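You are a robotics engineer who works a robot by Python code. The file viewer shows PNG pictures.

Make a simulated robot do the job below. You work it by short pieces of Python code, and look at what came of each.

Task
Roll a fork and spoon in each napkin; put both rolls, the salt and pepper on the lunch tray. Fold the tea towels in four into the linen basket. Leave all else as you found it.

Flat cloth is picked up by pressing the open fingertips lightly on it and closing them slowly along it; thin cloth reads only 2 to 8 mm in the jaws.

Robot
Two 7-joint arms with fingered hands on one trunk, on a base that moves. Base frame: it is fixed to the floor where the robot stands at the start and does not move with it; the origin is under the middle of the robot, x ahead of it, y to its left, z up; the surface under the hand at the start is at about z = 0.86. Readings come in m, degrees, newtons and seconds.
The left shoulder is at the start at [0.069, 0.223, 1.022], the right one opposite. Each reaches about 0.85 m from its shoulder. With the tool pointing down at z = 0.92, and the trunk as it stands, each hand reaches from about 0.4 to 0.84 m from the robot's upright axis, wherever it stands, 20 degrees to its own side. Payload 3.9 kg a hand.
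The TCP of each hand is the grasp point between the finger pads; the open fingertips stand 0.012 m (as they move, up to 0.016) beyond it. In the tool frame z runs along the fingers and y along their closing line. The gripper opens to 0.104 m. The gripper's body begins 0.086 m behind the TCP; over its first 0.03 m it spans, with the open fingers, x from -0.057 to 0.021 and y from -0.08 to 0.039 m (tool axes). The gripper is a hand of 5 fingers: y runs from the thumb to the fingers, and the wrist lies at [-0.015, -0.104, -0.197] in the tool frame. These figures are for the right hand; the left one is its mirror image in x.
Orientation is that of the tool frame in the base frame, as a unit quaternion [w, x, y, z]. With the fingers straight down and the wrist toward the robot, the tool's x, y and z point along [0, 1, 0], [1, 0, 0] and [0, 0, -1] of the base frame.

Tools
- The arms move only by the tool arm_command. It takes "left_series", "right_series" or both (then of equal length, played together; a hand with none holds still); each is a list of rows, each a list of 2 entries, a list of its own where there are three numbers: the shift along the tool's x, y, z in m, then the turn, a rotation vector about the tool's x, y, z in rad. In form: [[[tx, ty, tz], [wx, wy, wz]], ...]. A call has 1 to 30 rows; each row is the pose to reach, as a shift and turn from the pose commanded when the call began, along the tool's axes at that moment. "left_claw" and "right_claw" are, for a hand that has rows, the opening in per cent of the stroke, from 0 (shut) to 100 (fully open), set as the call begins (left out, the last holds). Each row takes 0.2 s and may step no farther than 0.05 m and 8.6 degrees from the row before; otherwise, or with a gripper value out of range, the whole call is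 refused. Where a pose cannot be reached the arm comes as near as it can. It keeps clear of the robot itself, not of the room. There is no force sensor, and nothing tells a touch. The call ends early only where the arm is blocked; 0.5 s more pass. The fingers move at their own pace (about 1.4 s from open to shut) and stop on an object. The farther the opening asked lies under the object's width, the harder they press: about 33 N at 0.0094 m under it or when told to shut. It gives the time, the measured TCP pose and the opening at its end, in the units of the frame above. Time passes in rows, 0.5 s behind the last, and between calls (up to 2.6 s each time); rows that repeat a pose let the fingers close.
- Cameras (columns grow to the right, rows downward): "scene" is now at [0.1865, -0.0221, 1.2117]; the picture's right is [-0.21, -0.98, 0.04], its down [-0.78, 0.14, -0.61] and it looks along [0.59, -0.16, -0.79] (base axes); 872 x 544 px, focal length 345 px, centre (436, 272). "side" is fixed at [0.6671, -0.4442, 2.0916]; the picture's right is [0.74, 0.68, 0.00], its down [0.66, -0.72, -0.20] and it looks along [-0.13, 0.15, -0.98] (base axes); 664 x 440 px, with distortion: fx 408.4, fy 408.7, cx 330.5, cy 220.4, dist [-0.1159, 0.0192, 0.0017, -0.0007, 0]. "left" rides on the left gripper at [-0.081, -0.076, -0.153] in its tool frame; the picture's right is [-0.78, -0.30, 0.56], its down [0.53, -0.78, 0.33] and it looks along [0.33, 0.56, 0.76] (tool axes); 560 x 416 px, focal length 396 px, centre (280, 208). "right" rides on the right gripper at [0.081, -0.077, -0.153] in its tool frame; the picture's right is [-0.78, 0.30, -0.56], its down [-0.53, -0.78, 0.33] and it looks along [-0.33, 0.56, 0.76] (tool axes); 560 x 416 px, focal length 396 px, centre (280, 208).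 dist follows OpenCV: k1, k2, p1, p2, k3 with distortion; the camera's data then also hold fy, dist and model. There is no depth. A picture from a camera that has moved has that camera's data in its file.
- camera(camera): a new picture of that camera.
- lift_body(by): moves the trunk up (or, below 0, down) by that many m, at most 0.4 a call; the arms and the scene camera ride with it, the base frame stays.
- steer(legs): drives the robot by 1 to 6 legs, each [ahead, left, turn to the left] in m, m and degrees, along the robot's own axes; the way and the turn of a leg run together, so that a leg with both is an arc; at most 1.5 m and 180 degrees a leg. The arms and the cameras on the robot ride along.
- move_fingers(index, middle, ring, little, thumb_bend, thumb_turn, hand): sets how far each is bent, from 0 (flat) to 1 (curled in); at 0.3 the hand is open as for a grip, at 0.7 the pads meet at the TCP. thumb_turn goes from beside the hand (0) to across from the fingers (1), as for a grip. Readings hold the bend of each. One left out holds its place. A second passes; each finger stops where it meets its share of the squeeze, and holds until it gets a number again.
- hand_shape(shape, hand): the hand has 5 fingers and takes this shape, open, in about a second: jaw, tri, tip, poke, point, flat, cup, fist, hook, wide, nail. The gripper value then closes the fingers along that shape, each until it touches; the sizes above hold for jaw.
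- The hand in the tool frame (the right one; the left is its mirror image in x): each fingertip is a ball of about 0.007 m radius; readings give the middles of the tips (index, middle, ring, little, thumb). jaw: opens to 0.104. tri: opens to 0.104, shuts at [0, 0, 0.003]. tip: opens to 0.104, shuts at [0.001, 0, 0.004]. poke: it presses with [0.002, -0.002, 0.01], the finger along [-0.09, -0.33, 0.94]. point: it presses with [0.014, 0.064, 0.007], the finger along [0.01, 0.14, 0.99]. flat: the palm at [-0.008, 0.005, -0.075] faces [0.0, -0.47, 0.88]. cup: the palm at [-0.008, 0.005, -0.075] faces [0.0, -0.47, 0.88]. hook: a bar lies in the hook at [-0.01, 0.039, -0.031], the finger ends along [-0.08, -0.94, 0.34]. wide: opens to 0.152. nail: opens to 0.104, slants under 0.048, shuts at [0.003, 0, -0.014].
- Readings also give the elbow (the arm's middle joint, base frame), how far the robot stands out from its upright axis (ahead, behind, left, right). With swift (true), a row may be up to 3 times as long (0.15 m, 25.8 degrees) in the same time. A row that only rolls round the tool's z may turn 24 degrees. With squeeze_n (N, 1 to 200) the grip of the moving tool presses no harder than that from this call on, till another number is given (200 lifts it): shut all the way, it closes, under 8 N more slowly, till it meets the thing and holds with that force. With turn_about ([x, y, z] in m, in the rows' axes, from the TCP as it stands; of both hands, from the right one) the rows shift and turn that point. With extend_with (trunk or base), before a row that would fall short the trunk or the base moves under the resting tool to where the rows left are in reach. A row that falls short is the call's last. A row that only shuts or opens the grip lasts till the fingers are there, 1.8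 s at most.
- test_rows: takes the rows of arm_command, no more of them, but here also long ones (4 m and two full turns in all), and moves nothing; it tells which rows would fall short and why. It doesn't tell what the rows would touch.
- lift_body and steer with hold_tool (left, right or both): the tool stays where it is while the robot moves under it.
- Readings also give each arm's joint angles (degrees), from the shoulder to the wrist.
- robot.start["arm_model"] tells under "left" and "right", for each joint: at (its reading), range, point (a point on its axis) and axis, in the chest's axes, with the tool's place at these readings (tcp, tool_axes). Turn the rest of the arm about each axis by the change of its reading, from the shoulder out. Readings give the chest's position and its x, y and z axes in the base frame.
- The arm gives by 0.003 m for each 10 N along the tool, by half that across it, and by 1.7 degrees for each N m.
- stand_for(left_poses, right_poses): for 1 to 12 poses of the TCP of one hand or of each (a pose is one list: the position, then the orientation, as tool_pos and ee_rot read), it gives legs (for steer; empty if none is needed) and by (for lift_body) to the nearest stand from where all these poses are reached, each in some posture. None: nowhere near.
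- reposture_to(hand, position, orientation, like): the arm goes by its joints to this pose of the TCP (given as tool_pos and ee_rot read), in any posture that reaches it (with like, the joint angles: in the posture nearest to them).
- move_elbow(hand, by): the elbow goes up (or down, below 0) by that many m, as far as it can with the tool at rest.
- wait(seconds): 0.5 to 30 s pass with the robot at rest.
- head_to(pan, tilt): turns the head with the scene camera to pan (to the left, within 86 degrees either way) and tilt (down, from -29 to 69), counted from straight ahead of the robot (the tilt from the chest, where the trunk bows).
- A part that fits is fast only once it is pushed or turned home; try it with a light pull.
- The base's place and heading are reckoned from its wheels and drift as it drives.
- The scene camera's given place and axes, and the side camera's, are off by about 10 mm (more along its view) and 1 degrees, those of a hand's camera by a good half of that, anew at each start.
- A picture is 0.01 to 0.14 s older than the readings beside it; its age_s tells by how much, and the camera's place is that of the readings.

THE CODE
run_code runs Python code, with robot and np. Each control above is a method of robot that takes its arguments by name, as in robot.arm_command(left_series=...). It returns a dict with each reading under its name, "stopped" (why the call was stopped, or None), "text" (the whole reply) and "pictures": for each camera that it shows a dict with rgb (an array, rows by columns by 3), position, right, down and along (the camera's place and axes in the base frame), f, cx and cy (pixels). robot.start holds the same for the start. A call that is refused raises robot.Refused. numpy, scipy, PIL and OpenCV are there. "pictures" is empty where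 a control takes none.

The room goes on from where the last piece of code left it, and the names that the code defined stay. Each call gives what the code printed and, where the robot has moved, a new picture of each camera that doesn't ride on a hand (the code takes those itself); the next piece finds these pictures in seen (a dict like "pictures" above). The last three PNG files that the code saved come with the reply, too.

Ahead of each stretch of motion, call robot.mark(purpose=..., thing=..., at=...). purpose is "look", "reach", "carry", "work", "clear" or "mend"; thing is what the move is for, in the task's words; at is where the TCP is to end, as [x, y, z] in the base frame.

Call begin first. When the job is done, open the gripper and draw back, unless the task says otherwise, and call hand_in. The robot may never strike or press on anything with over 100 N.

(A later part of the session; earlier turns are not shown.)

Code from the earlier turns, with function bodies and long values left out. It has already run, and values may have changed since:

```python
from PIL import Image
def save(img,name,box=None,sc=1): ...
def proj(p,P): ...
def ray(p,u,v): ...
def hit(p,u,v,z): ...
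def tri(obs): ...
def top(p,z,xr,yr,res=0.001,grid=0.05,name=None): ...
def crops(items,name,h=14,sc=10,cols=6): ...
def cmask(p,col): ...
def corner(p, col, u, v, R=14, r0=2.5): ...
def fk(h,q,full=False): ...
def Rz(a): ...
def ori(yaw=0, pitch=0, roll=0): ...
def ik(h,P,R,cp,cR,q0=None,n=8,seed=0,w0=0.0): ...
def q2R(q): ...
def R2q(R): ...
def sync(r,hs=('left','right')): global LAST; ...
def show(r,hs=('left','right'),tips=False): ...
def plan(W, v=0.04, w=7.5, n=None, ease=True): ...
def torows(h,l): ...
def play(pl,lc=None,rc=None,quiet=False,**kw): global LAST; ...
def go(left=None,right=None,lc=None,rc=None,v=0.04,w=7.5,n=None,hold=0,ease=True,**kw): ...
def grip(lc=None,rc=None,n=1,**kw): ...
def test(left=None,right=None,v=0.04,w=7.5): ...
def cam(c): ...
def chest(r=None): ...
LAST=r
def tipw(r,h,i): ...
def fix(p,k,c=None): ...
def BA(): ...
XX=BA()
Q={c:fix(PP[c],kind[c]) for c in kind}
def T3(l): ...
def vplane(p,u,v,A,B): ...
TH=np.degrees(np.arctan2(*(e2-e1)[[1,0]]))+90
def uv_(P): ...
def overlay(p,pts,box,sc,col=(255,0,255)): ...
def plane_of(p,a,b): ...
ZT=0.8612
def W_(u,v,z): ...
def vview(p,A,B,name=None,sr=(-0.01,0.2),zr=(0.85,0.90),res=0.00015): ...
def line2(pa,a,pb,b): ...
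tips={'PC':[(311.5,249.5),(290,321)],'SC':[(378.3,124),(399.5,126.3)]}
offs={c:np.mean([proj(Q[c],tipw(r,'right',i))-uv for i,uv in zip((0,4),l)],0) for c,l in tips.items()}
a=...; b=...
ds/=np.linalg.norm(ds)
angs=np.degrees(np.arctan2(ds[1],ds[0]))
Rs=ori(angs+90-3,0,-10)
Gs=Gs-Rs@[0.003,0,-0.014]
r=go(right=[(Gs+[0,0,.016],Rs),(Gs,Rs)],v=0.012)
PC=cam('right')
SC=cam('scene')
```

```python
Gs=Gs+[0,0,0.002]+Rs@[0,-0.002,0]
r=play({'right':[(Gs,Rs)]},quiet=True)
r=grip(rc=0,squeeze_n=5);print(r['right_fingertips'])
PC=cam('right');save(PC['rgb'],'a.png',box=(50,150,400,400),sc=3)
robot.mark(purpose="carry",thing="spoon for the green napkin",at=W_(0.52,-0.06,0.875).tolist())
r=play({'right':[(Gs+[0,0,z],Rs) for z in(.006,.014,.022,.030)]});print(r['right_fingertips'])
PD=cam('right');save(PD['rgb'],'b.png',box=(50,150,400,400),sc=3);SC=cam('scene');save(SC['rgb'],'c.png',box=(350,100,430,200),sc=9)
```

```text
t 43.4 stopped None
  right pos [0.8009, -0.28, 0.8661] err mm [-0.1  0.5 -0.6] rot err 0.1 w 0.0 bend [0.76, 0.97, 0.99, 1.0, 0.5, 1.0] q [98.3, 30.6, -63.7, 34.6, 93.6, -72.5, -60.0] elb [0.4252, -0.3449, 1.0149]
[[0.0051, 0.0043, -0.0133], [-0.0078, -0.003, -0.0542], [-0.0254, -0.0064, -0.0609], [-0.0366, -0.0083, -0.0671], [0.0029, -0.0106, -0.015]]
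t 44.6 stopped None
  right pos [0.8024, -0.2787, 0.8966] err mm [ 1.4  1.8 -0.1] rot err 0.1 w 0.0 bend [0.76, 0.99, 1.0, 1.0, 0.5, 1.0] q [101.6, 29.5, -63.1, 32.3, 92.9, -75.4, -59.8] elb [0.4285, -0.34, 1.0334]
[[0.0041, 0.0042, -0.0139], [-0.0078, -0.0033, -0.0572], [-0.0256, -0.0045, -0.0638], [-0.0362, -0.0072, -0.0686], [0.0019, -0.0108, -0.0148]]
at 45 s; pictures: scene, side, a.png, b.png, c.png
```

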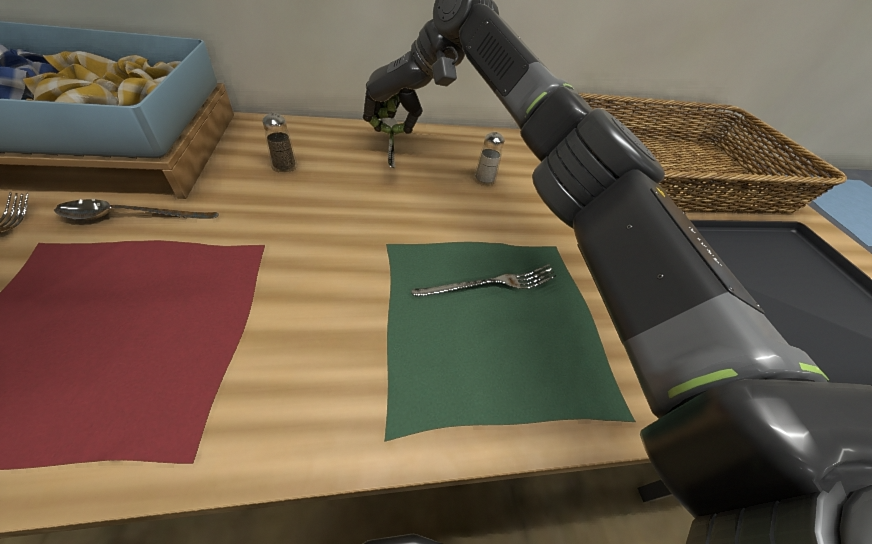

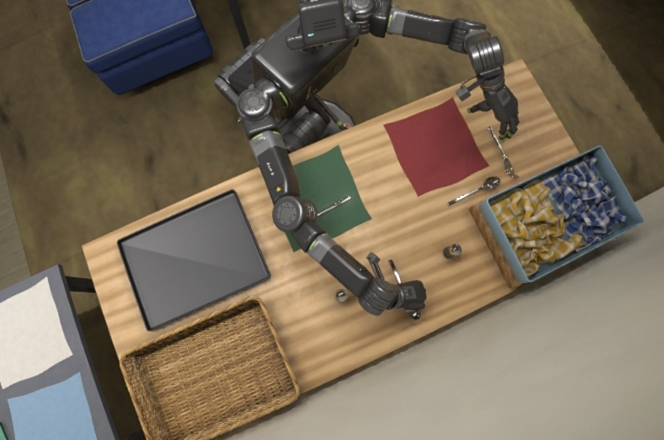

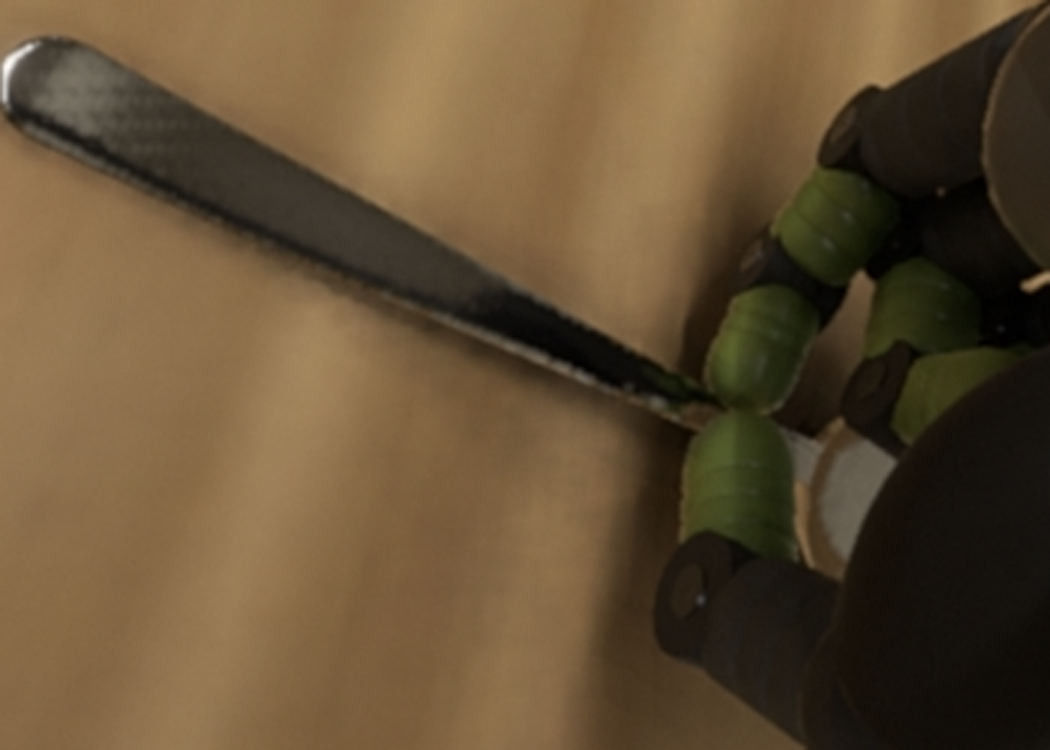

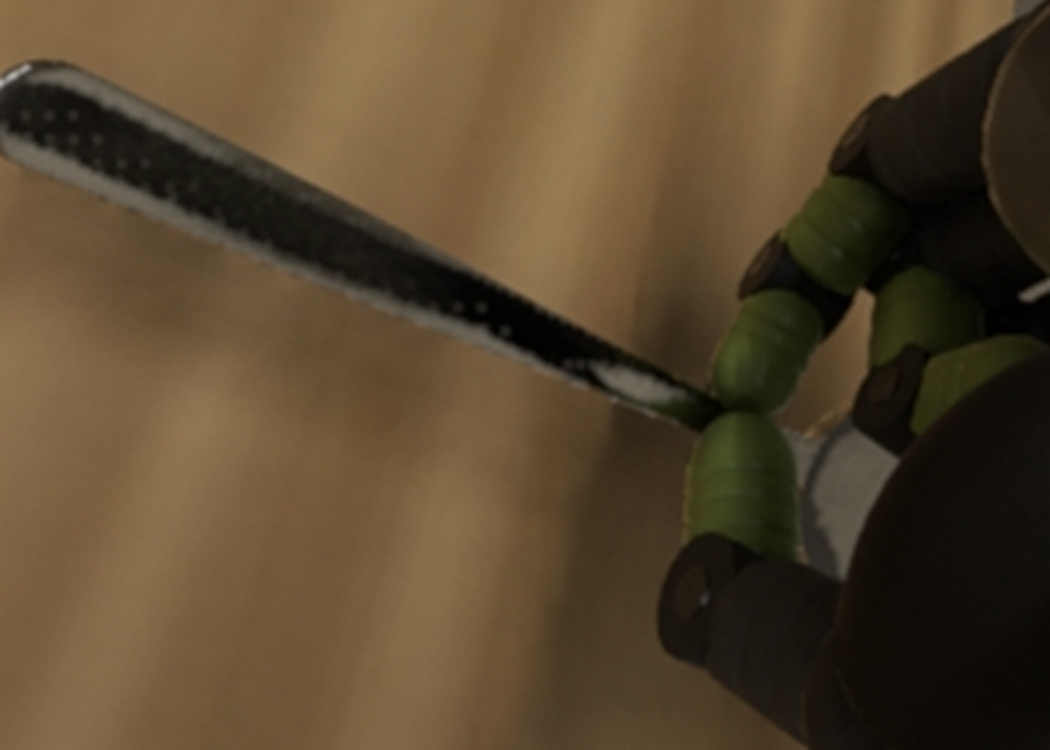

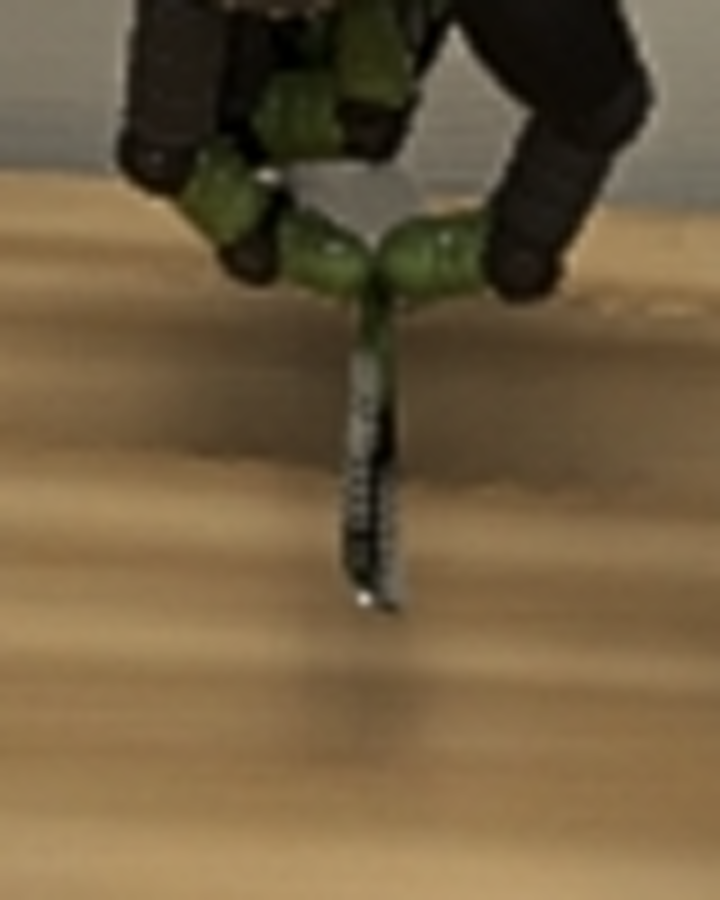

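```python
Q['PD']=fix(PD,'right');Q['SC']=fix(SC,'scene')
for k,uv in(('G_nl',(385,441)),('G_fl',(387,244)),('R_fr',(265,245)),('R_nr',(193,463)),('G_nr',(635,421))):
    print(k,((hit(Q['SC'],*corner(SC,'red' if k[0]=='R' else 'green',*uv),0.8635)-XX[k])*1000).round(1))
f1=uv_(hit(Q['SC'],411,293.5,0.866));f2=uv_(hit(Q['SC'],530,281,0.867));f3=uv_(hit(Q['SC'],498,280.5,0.877));print(f1,f2,f3)
a=T3([('PD',47,185),('SC',391.3,167)]);b=(tipw(r,'right',0)+tipw(r,'right',4))/2
ang=np.degrees(np.arctan2(*(b-a)[[1,0]]));print(ang,np.linalg.norm(b-a),b[2]-a[2])
yaw0=angs+87;dy=(TH-90)-ang;print(yaw0+dy)
Rp=ori(yaw0+dy,0,-10);off=Rp@[0.003,-0.003,-0.014]
Pp=W_(0.519,-0.068,0.892)-off
W=[(W_(0.74,0.04,0.925),ori(45,0,-10)),(W_(0.62,0.0,0.925),ori(10,0,-10)),(Pp+[0,0,.025],Rp)]
test(right=W+[(Pp,Rp)])
```

```text
G_nl [0.4 0.4 0. ]
G_fl [0.5 1.6 0.2]
R_fr [ 0.2  0.4 -0.1]
R_nr [-0.1  0.3  0. ]
G_nr [ 0.9  0.9 -0. ]
[0.5047285  0.03797759 0.866     ] [ 0.52109535 -0.12558971  0.867     ] [ 0.51455847 -0.07578752  0.877     ]
[ 0.696 -0.238  0.902] [[0.8, -0.7], [0.2, 0.1]]
-22.008447018742217 0.10822805526114725 0.00822421289988029
-34.79601496869317
every row is in reach
right fingertips at the last pose, as now bent (base frame): [[0.456, -0.271, 0.89], [0.447, -0.27, 0.934], [0.437, -0.282, 0.944], [0.429, -0.29, 0.951], [0.442, -0.264, 0.891]]
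at 45 s; pictures: scene, side
```

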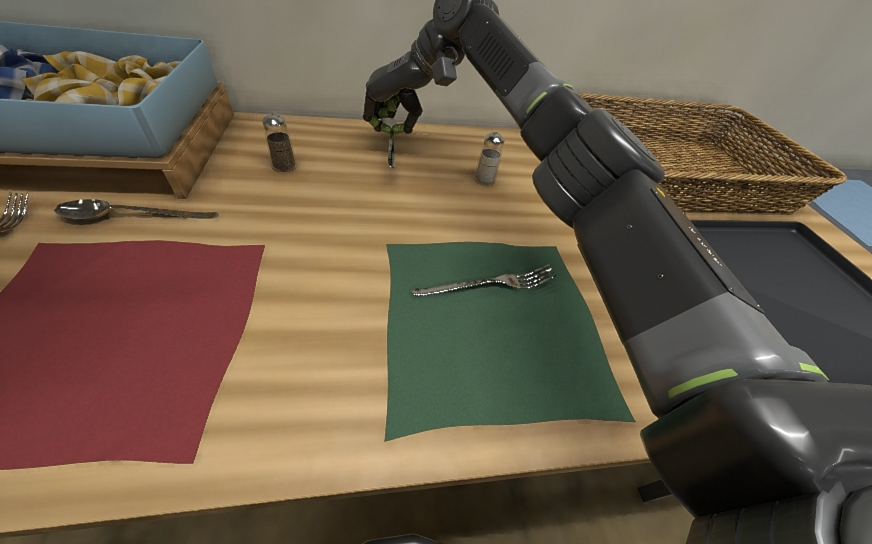

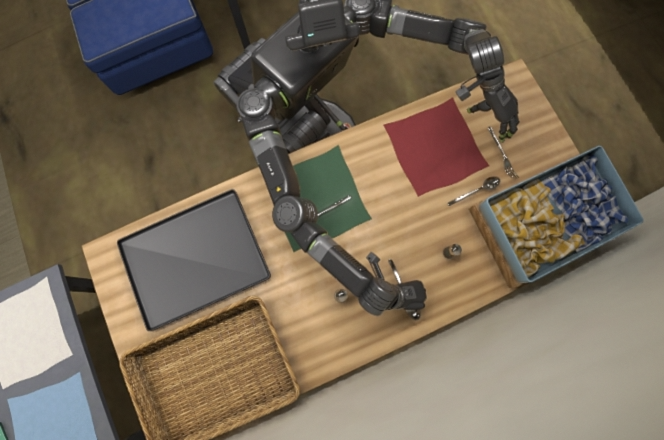

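```python
Rp=ori(yaw0+dy+5,0,-10);off=Rp@[0.003,-0.003,-0.014]
Pp=W_(0.514,-0.063,0.888)-off
W=[(W_(0.74,0.04,0.925),ori(45,0,-10)),(W_(0.62,0.0,0.925),ori(10,0,-10)),(Pp+[0,0,.025],Rp)]
robot.mark(purpose="carry",thing="spoon for the green napkin",at=Pp.tolist())
r=go(right=W,v=0.022,w=6)
PD=cam('right');save(PD['rgb'],'b.png',sc=2);SC=cam('scene');save(SC['rgb'],'c.png',box=(370,180,620,340),sc=5)
```

```text
t 48.9 stopped None
  right pos [0.4475, -0.2676, 0.8981] err mm [-0.  -1.  -1.6] rot err 0.3 w 0.0 bend [0.76, 0.99, 1.0, 1.0, 0.5, 1.0] q [110.1, 66.7, -79.4, 142.5, 70.3, -114.8, 93.1] elb [0.2794, -0.4849, 1.0494]
at 49 s; pictures: scene, side, b.png, c.png
```

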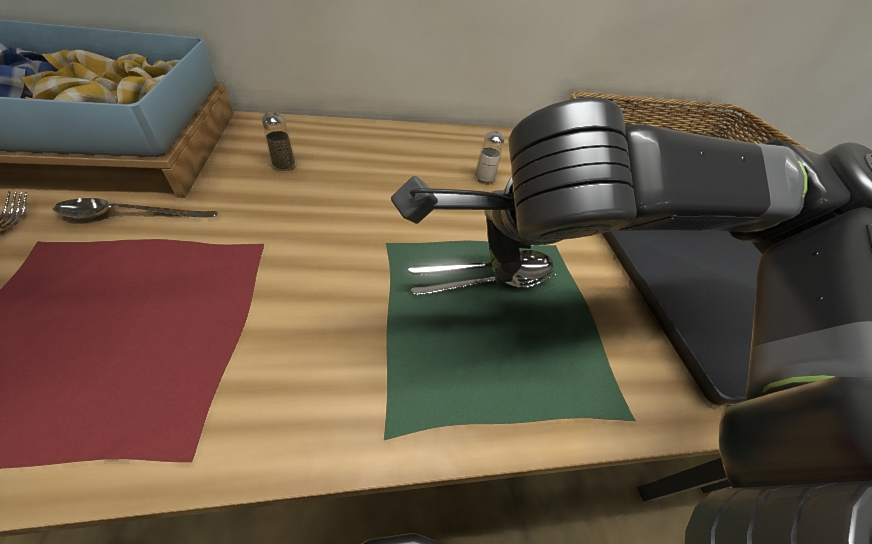

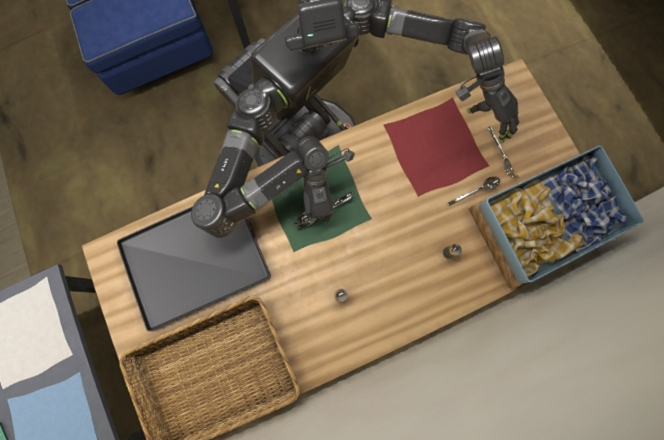

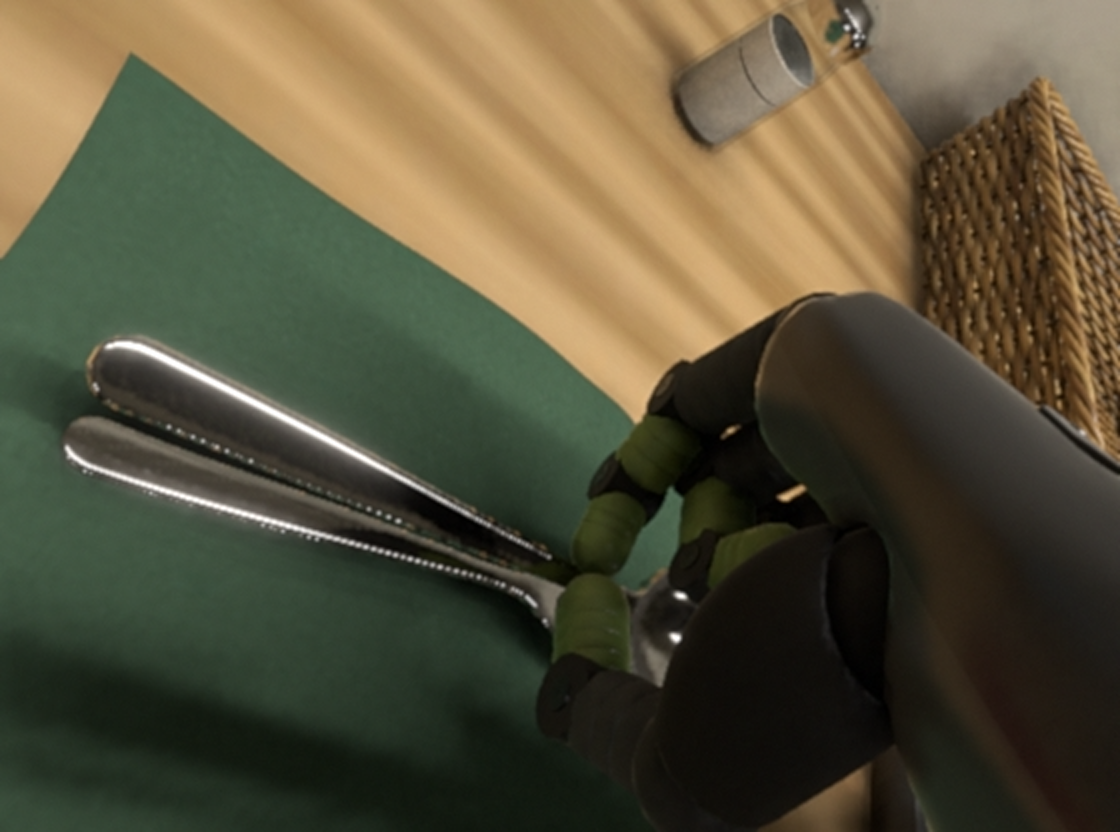

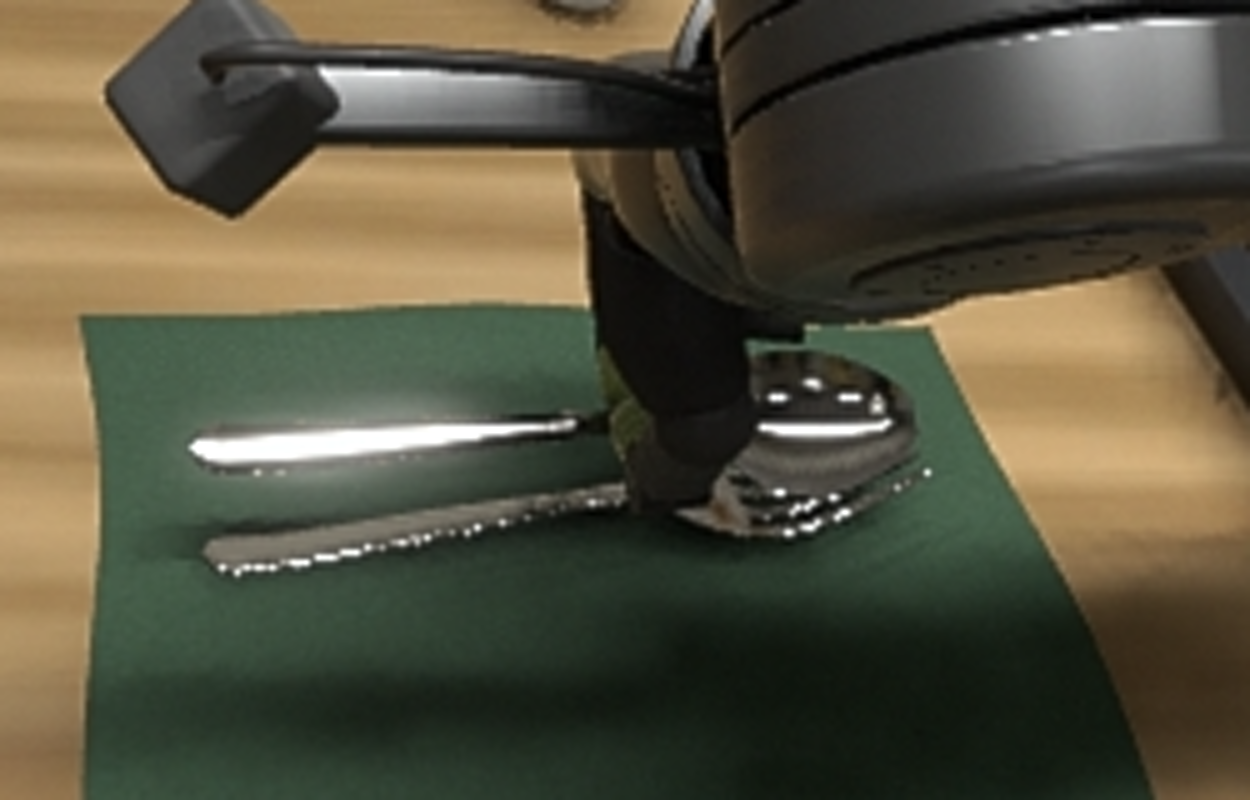

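```python
Pq=Pp+[0,0,0.002]+W_(0.002,0.002,0)
r=go(right=[(Pq,Rp)],v=0.008)
robot.mark(purpose="clear",thing="spoon for the green napkin",at=W_(0.55,-0.10,0.97).tolist())
r=grip(rc=22)
r=go(right=[(Pq+[0,0,.03],Rp),(W_(0.56,-0.12,0.98),ori(TH+20))],v=[.015,.03],w=6)
SC=cam('scene');save(SC['rgb'],'c.png',box=(370,180,620,340),sc=5)
PD=cam('right');save(PD['rgb'],'b.png',sc=2)
```

```text
t 50.0 stopped None
  right pos [0.4496, -0.2664, 0.8742] err mm [-0.6 -0.9 -2.5] rot err 0.2 w 0.0 bend [0.76, 0.99, 1.0, 1.0, 0.5, 1.0] q [108.4, 66.9, -84.9, 143.1, 65.3, -111.5, 94.8] elb [0.2799, -0.4869, 1.0442]
t 51.5 stopped None
  right pos [0.4495, -0.2664, 0.8743] err mm [-0.7 -0.9 -2.4] rot err 0.2 w 0.0232 bend [0.72, 0.93, 0.96, 0.97, 0.5, 1.0] q [108.4, 66.9, -84.9, 143.1, 65.3, -111.5, 94.8] elb [0.2799, -0.4869, 1.0442]
t 53.6 stopped None
  right pos [0.4672, -0.3308, 0.9816] err mm [-0.2  0.1  1.6] rot err 0.3 w 0.0229 bend [0.72, 0.93, 0.95, 0.96, 0.5, 1.0] q [122.6, 88.1, -75.9, 128.2, 86.7, -89.8, 42.7] elb [0.158, -0.5177, 1.0351]
at 54 s; pictures: scene, side, c.png, b.png
```

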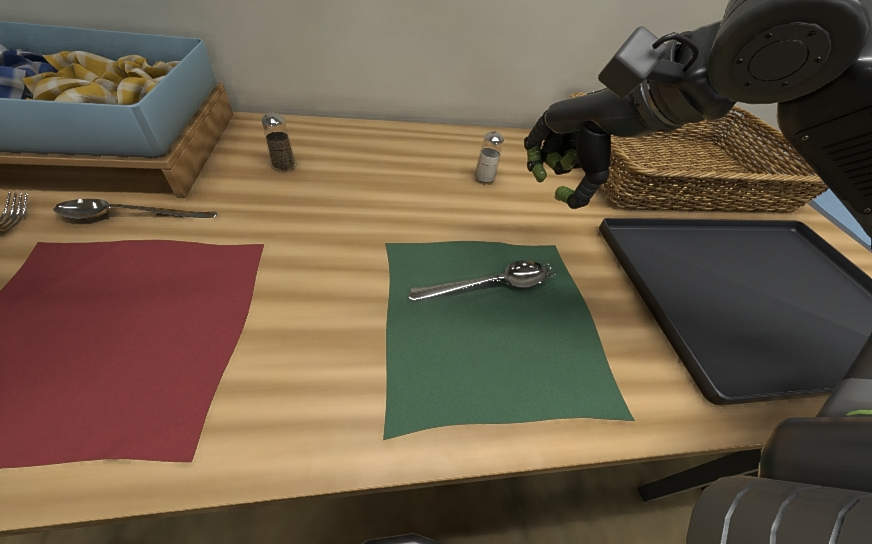

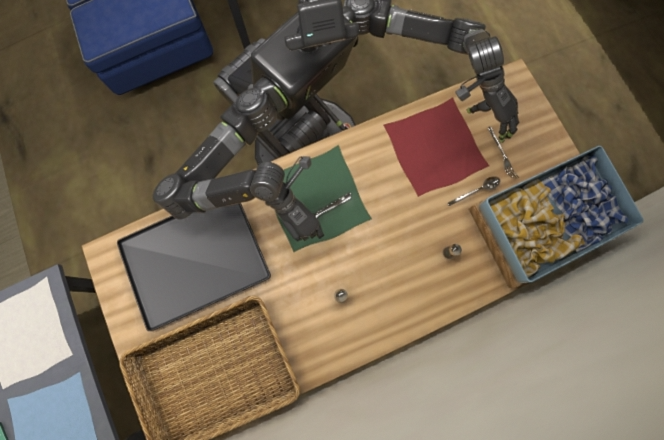

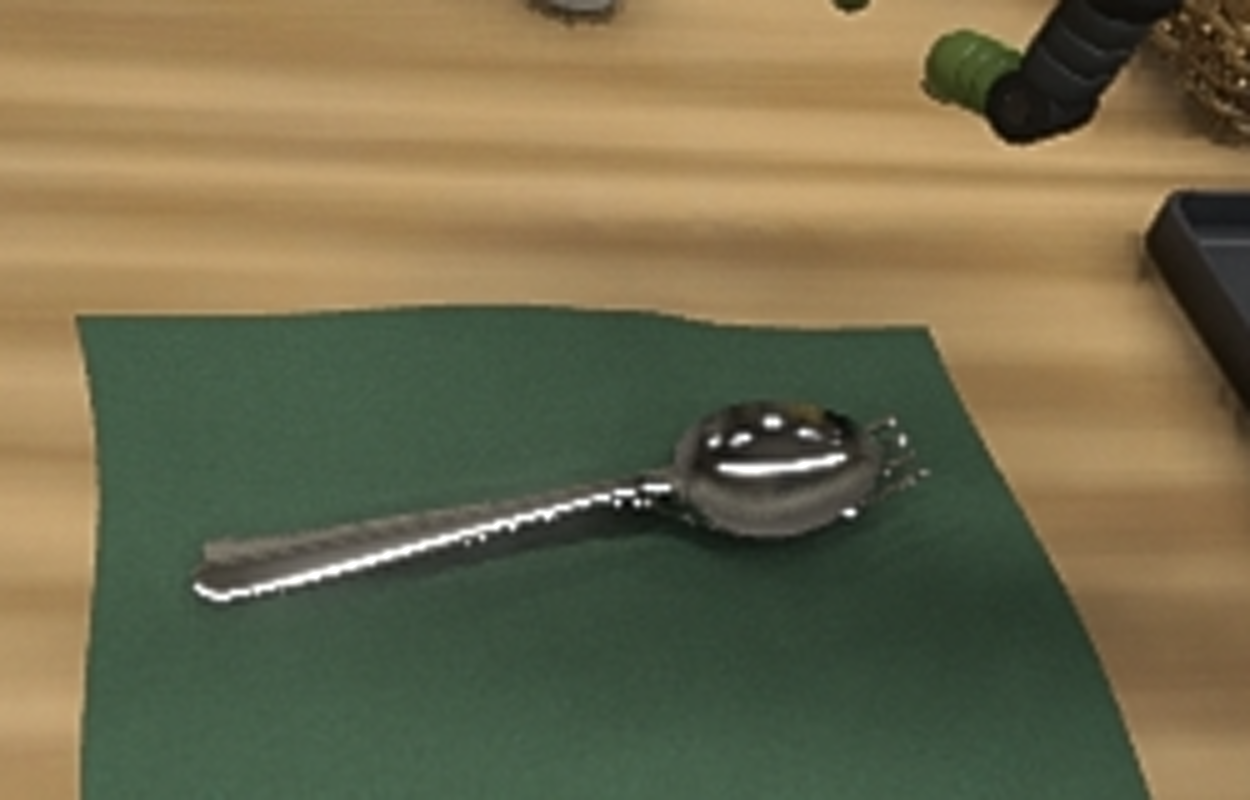

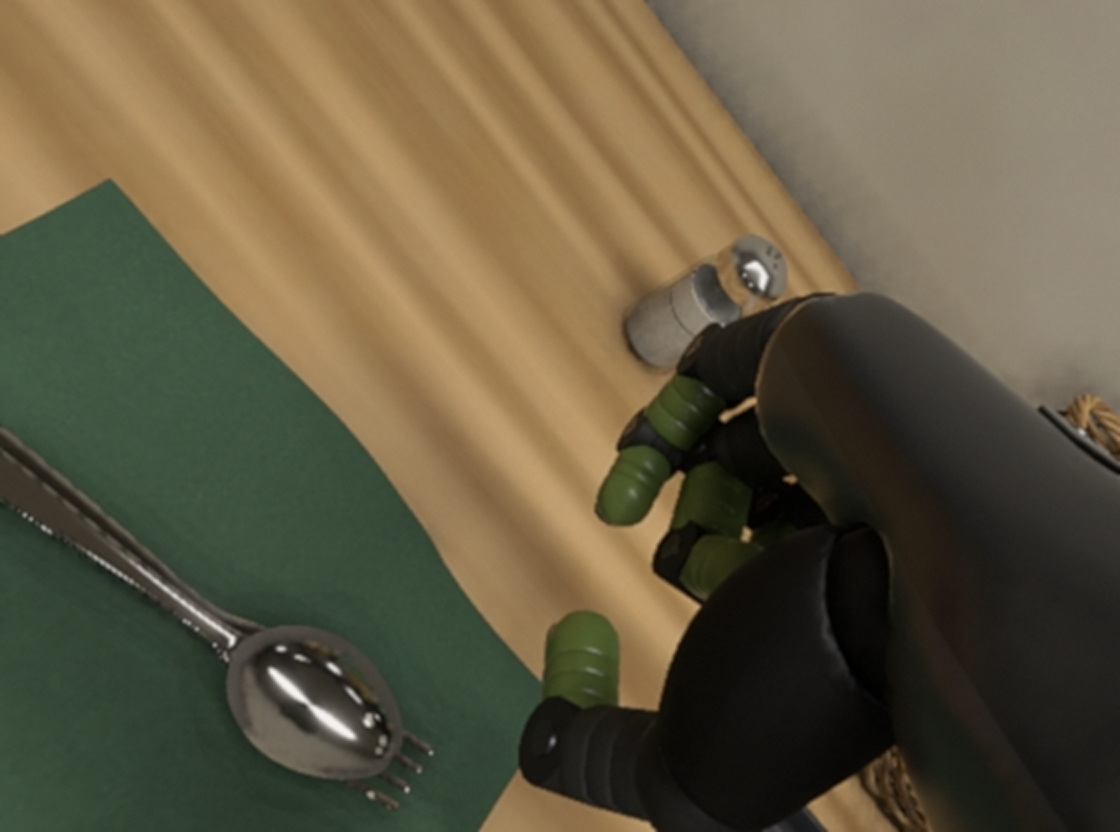

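```python
SDq=fix(seen['side'],'side')
im=(np.clip((SDq['rgb']/255.)**0.6,0,1)*255).astype(np.uint8)
save(im,'a.png',box=(40,0,440,200),sc=4)
for nm,uv,z in[('sofa foot',(213,54),0.03),('sofa foot2',(118,94),0.03),('sofa top',(196,14),.45),('sofa top2',(86,62),.45),('bar',(241,30),0),('bar',(232,0),0),('bar',(241,30),0.7),('bar',(232,0),.7),('robot rear',(216,80),.3)]:
    print(nm,uv_(hit(SDq,*uv,z)).round(2))
print(uv_([0.0661,0.0305,0]))
for nm,uv in[('table corner',(523,59)),('table corner',(82,246))]: print(nm,uv_(hit(SDq,*uv,ZT)).round(3))
print('leg foot',uv_(hit(Q['scene'],210,428,0.0)),uv_(hit(Q['scene'],693,532,0.0)))
```

```text
sofa foot [-0.78 -0.2   0.03]
sofa foot2 [-0.79 -0.8   0.03]
sofa top [-0.71 -0.19  0.45]
sofa top2 [-0.71 -0.76  0.45]
bar [-0.89  0.01  0.  ]
bar [-1.12  0.03  0.  ]
bar [-0.33 -0.04  0.7 ]
bar [-0.48 -0.03  0.7 ]
robot rear [-0.43 -0.23  0.3 ]
[0.04873787 0.05407476 0.        ]
table corner [0.303 0.8   0.861]
table corner [ 0.299 -0.803  0.861]
leg foot [0.34036485 0.7352567  0.        ] [ 0.34446757 -0.7425428   0.        ]
at 54 s; pictures: a.png
```

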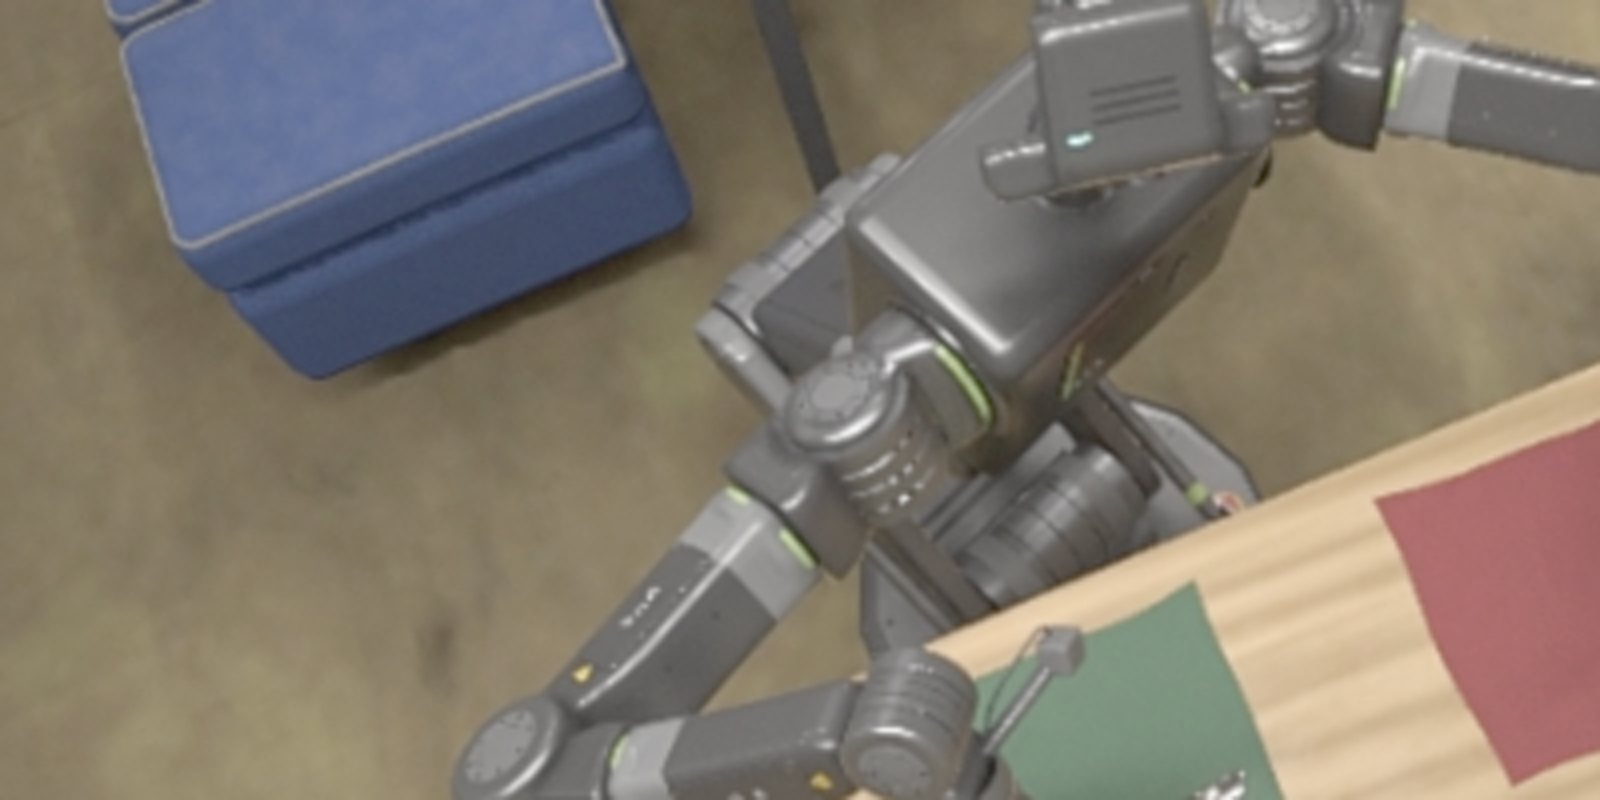

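```python
def leg_to(u,v,hd=None,r=None):
    r=r or LAST; x,y,h=r['robot x, y, heading']; hd=TH if hd is None else hd
    D=Rz(-h)@(W_(u,v,0)-[x,y,0]);th=np.radians(hd-h)
    if abs(th)>1e-3:
        V=np.array([[np.sin(th),-(1-np.cos(th))],[1-np.cos(th),np.sin(th)]])/th;D=np.linalg.solve(V,D[:2])
    return [float(D[0]),float(D[1]),float(np.degrees(th))]
robot.mark(purpose="reach",thing="far edge of the green napkin",at=W_(0.58,-0.15,0.875).tolist())
r=robot.lift_body(by=0.21,hold_tool='both');LAST=r;show(r);print(r['text'].split('trunk travel')[1])
save((np.clip((cam('side')['rgb']/255.)**0.6,0,1)*255).astype(np.uint8),'a.png',box=(40,0,440,200),sc=4)
```

```text
t 57.4 stopped None
  left pos [0.6463, 0.1934, 1.0712] err mm [-0.6 -0.7 -0.7] rot err 0.0 w 0.1037 bend [0.3, 0.3, 0.3, 0.3, 0.3, 0.97] q [71.5, 32.9, -57.5, 91.7, 45.8, -86.9, 46.4] elb [0.3497, 0.4176, 1.1638]
  right pos [0.4664, -0.3306, 0.9805] err mm [-1.   0.3  0.5] rot err 0.3 w 0.0229 bend [0.72, 0.93, 0.95, 0.96, 0.5, 1.0] q [89.8, 85.4, -103.4, 125.2, 50.8, -54.3, 56.8] elb [0.1226, -0.5168, 1.2401]
 left (down, up): [-0.361, 0.03]
robot x, y, heading: [0.066, 0.0304, -0.0]
stands out: [0.658, 0.327, 0.465, 0.617]
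chest position: [0.0372, 0.0289, 1.2458]
chest axes: [[1.0, 0.001, -0.0057], [-0.001, 1.0, 0.0011], [0.0057, -0.0011, 1.0]]
head pan, tilt: [-30.0, 38.0]
at 57 s; pictures: scene, side, a.png
```

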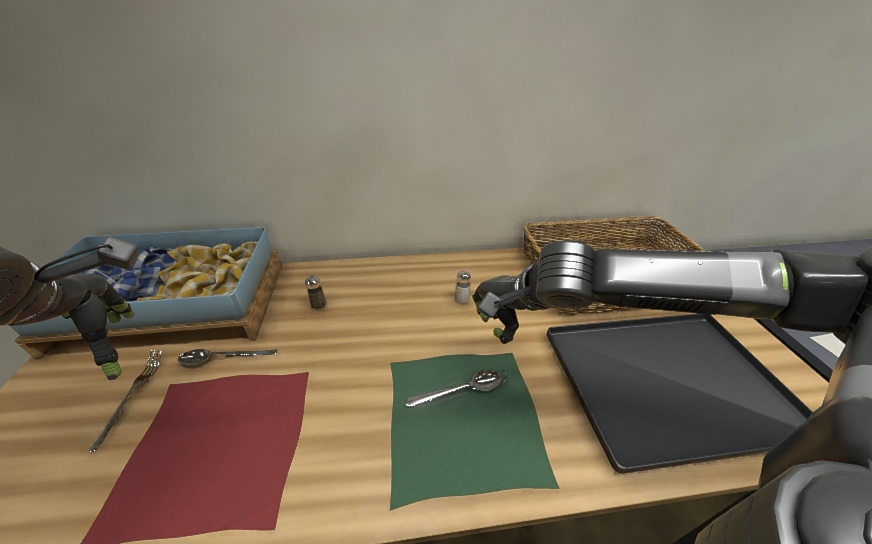

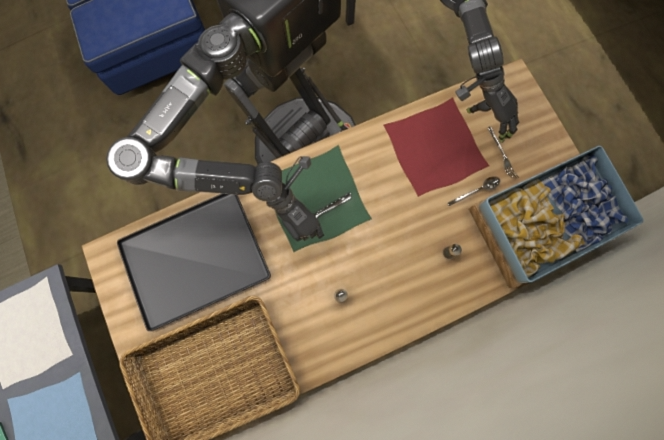

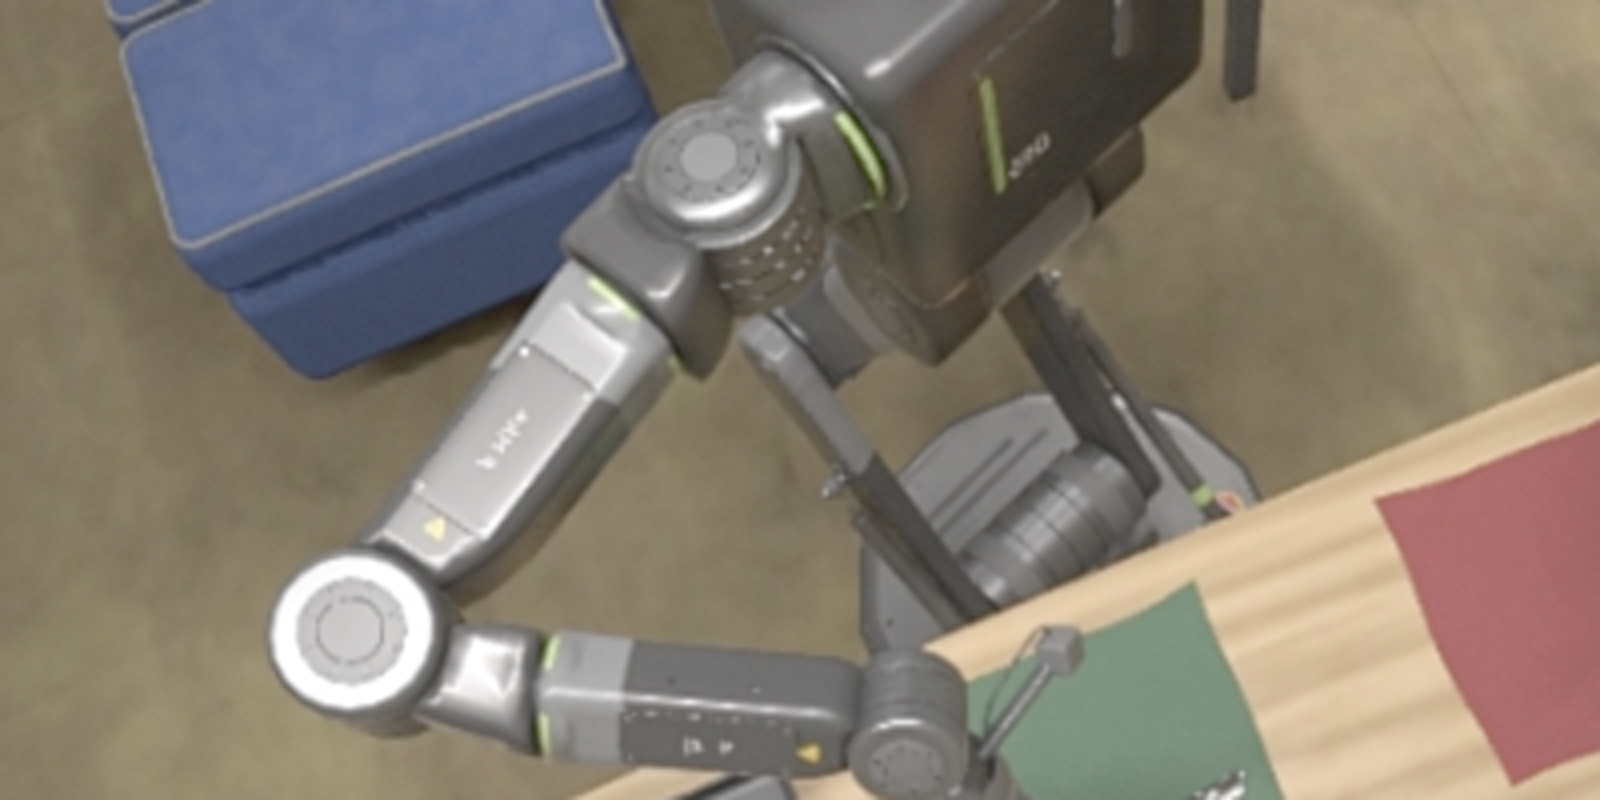

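```python
lg=leg_to(0.0,-0.06);print(lg)
r=robot.steer(legs=[lg],hold_tool='right');sync(r);show(r);print(r['robot x, y, heading'],uv_([*r['robot x, y, heading'][:2],0]))
r=robot.head_to(pan=0,tilt=52);LAST=r
SC=cam('scene');Q['SC']=fix(SC,'scene');save(SC['rgb'],'a.png',sc=2)
```

```text
[-0.07108885705911237, -0.10252457536820456, -23.201850901538705]
t 61.4 stopped None
  left pos [0.5743, -0.1317, 1.0712] err mm [0. 0. 0.] rot err 0.0 w 0.1037 bend [0.3, 0.3, 0.3, 0.3, 0.3, 0.97] q [70.8, 33.0, -57.7, 91.9, 45.3, -86.4, 46.7] elb [0.3861, 0.1926, 1.1676]
  right pos [0.4678, -0.3277, 0.979] err mm [0. 0. 0.] rot err 0.0 w 0.0229 bend [0.72, 0.93, 0.95, 0.96, 0.5, 1.0] q [88.1, 28.5, -100.1, 90.4, 57.5, -53.8, 54.9] elb [0.117, -0.5053, 1.2391]
[-0.0246, -0.0513, -22.8] [-0.00239967 -0.05684269  0.        ]
at 63 s; pictures: scene, side, a.png
```

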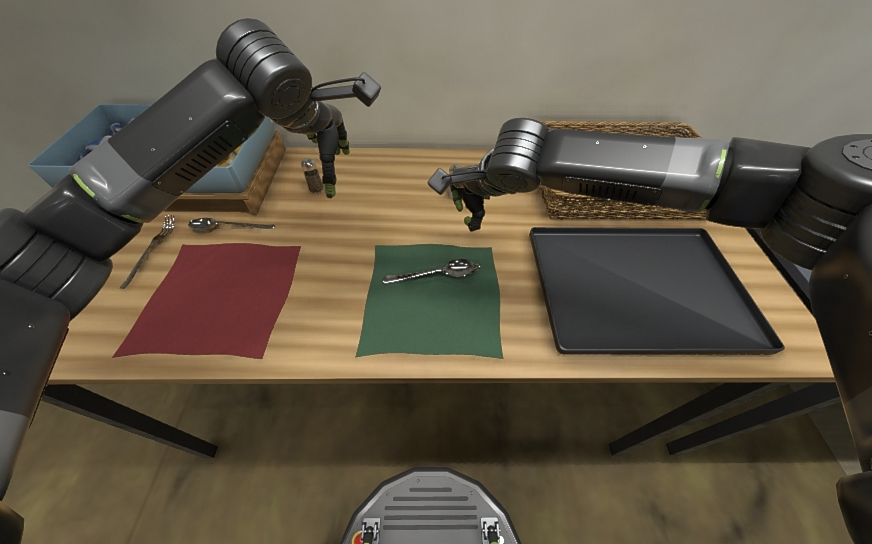

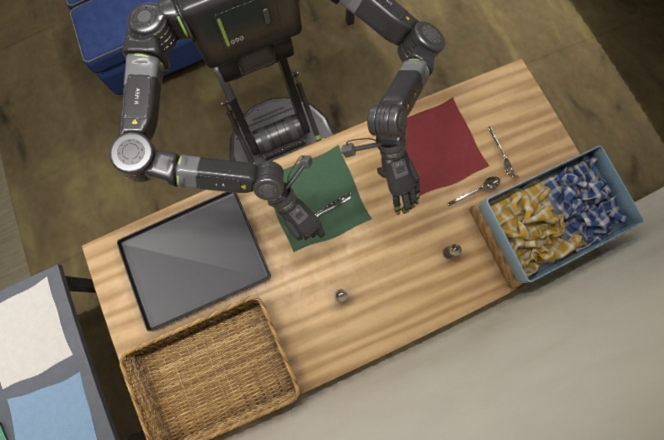

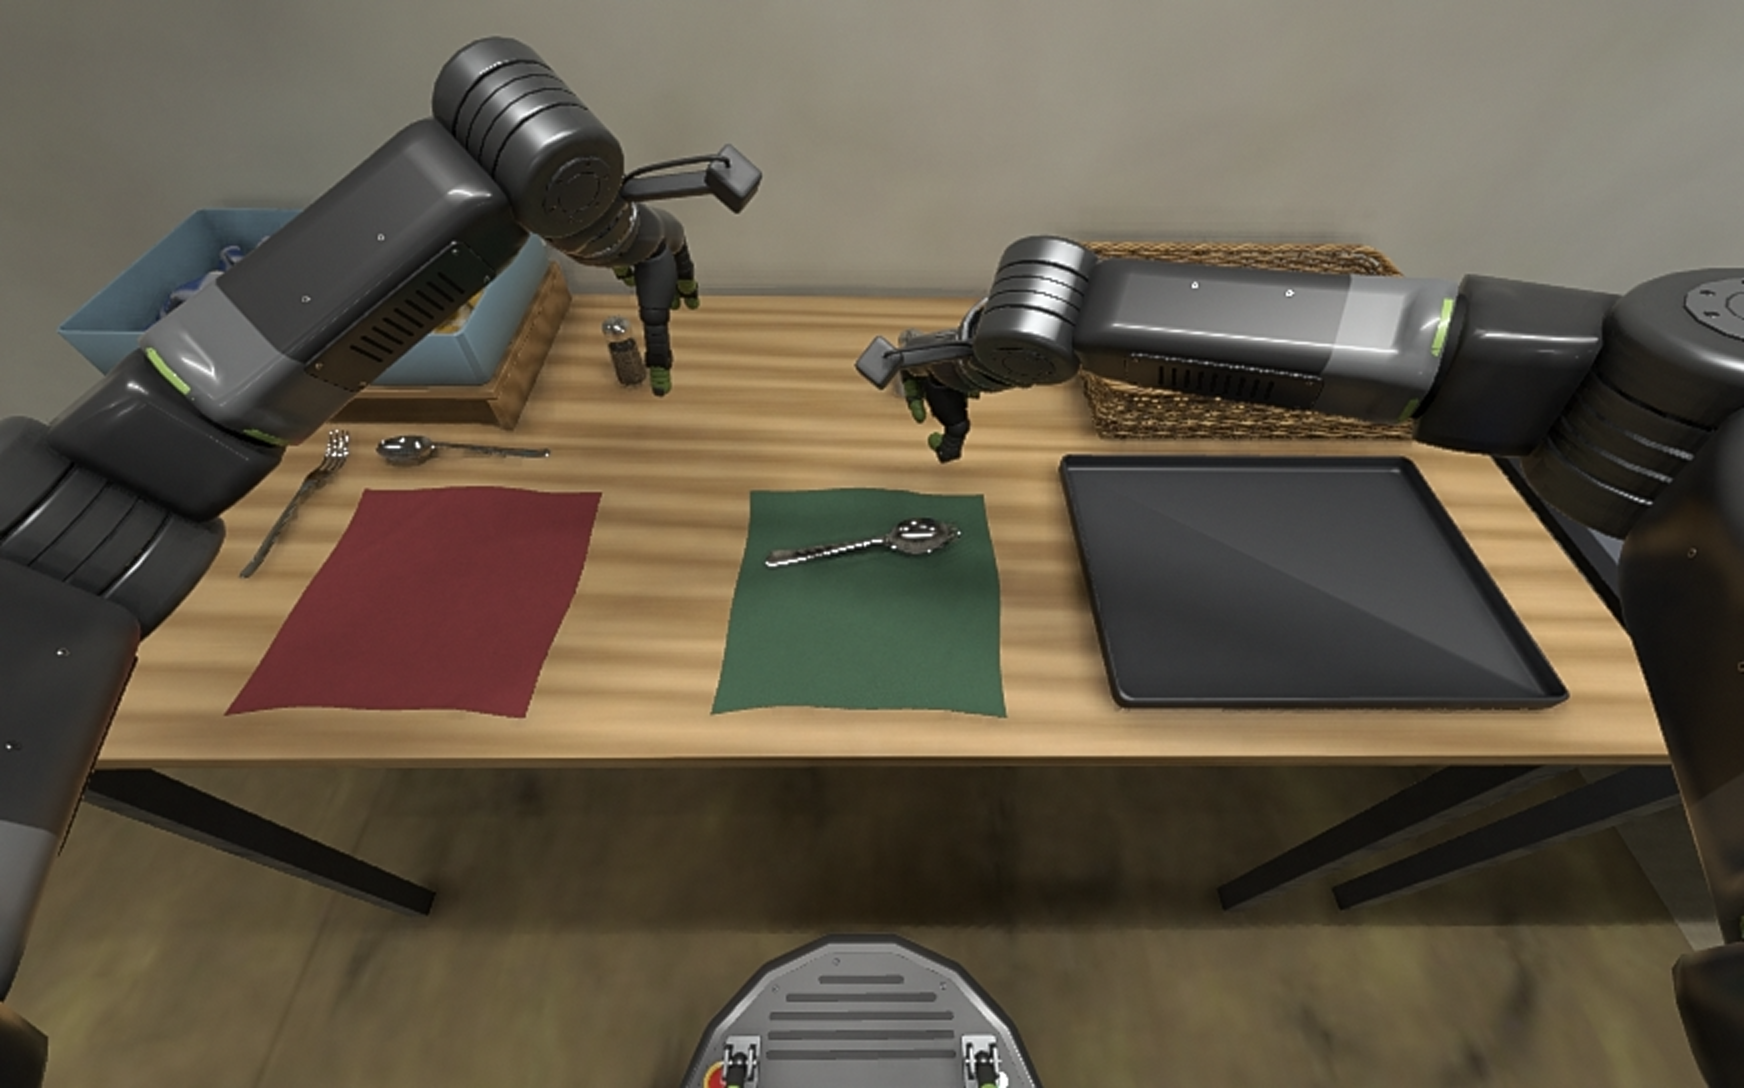

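```python
TH0=TH;OFF=np.zeros(3)
LM={k:Rz(-TH0)@XX[k] for k in XX}
def W_(u,v,z): return Rz(TH)@np.array([u,v,z],float)+OFF
def uv_(P): return Rz(-TH)@(np.array(P)-OFF)
def toT(p,side=False):
    # camera expressed in the table frame
    R=Rz(-(TH0 if side else TH));o=dict(p);o['position']=R@(p['position']-(0 if side else OFF))
    for k in('right','down','along'): o[k]=R@p[k]
    return o
def camT(c,p=None):
    p=p or cam(c);return toT(fix(p,c),c=='side')
def reloc(p,pairs):
    global TH,OFF
    A=np.array([L[:2] for L,uv in pairs]);B=np.array([hit(p,*uv,L[2])[:2] for L,uv in pairs])
    a=A-A.mean(0);b=B-B.mean(0);th=np.arctan2((a[:,0]*b[:,1]-a[:,1]*b[:,0]).sum(),(a*b).sum())
    TH=np.degrees(th);OFF=np.r_[B.mean(0)-Rz(TH)[:2,:2]@A.mean(0),0]
    print('TH',TH,'OFF',OFF.round(4),'res mm',((B-(A@Rz(TH)[:2,:2].T+OFF[:2]))*1000).round(1).tolist())
pairs=[(LM[k],corner(SC,'red' if k[0]=='R' else 'green',*uv,R=10)) for k,uv in(('G_nl',(355.5,357)),('G_fl',(375,245)),('G_fr',(491.5,247)),('G_nr',(503.5,358)),('R_fr',(301,246)),('R_nr',(262,359)),('R_nl',(112,357)),('R_fl',(182,245)))]
reloc(Q['SC'],pairs)
ST=camT('scene',SC);SDT=camT('side');LT=camT('left')
a=top(ST,0.8635,(0.28,0.68),(-0.26,0.14),res=0.0005,grid=0.02);b=top(SDT,0.8635,(0.28,0.68),(-0.26,0.14),res=0.0005,grid=0.02)
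Image.fromarray(np.hstack([a,b])).save('a.png');save(LT['rgb'],'b.png',sc=2)
for nm,uv,z in[('tray fl',(530,228),.88),('tray fr',(707,228),.88),('tray nr',(785,350),.88),('tray nl',(557,350),.88),('riser',(256,215),ZT),('pepper',(316,188),ZT)]: print(nm,hit(ST,*uv,z).round(3))
```

```text
TH -23.18588127940876 OFF [ 0.0008 -0.0006  0.    ] res mm [[-0.3, -0.3], [2.0, -0.3], [-1.2, 0.2], [-0.7, -0.6], [0.7, 1.4], [0.4, 0.2], [0.3, -0.2], [-1.1, -0.4]]
tray fl [ 0.637 -0.282  0.88 ]
tray fr [ 0.64  -0.688  0.88 ]
tray nr [ 0.34  -0.679  0.88 ]
tray nl [ 0.34  -0.277  0.88 ]
riser [0.694 0.357 0.861]
pepper [0.796 0.236 0.861]
at 63 s; pictures: a.png, b.png
```

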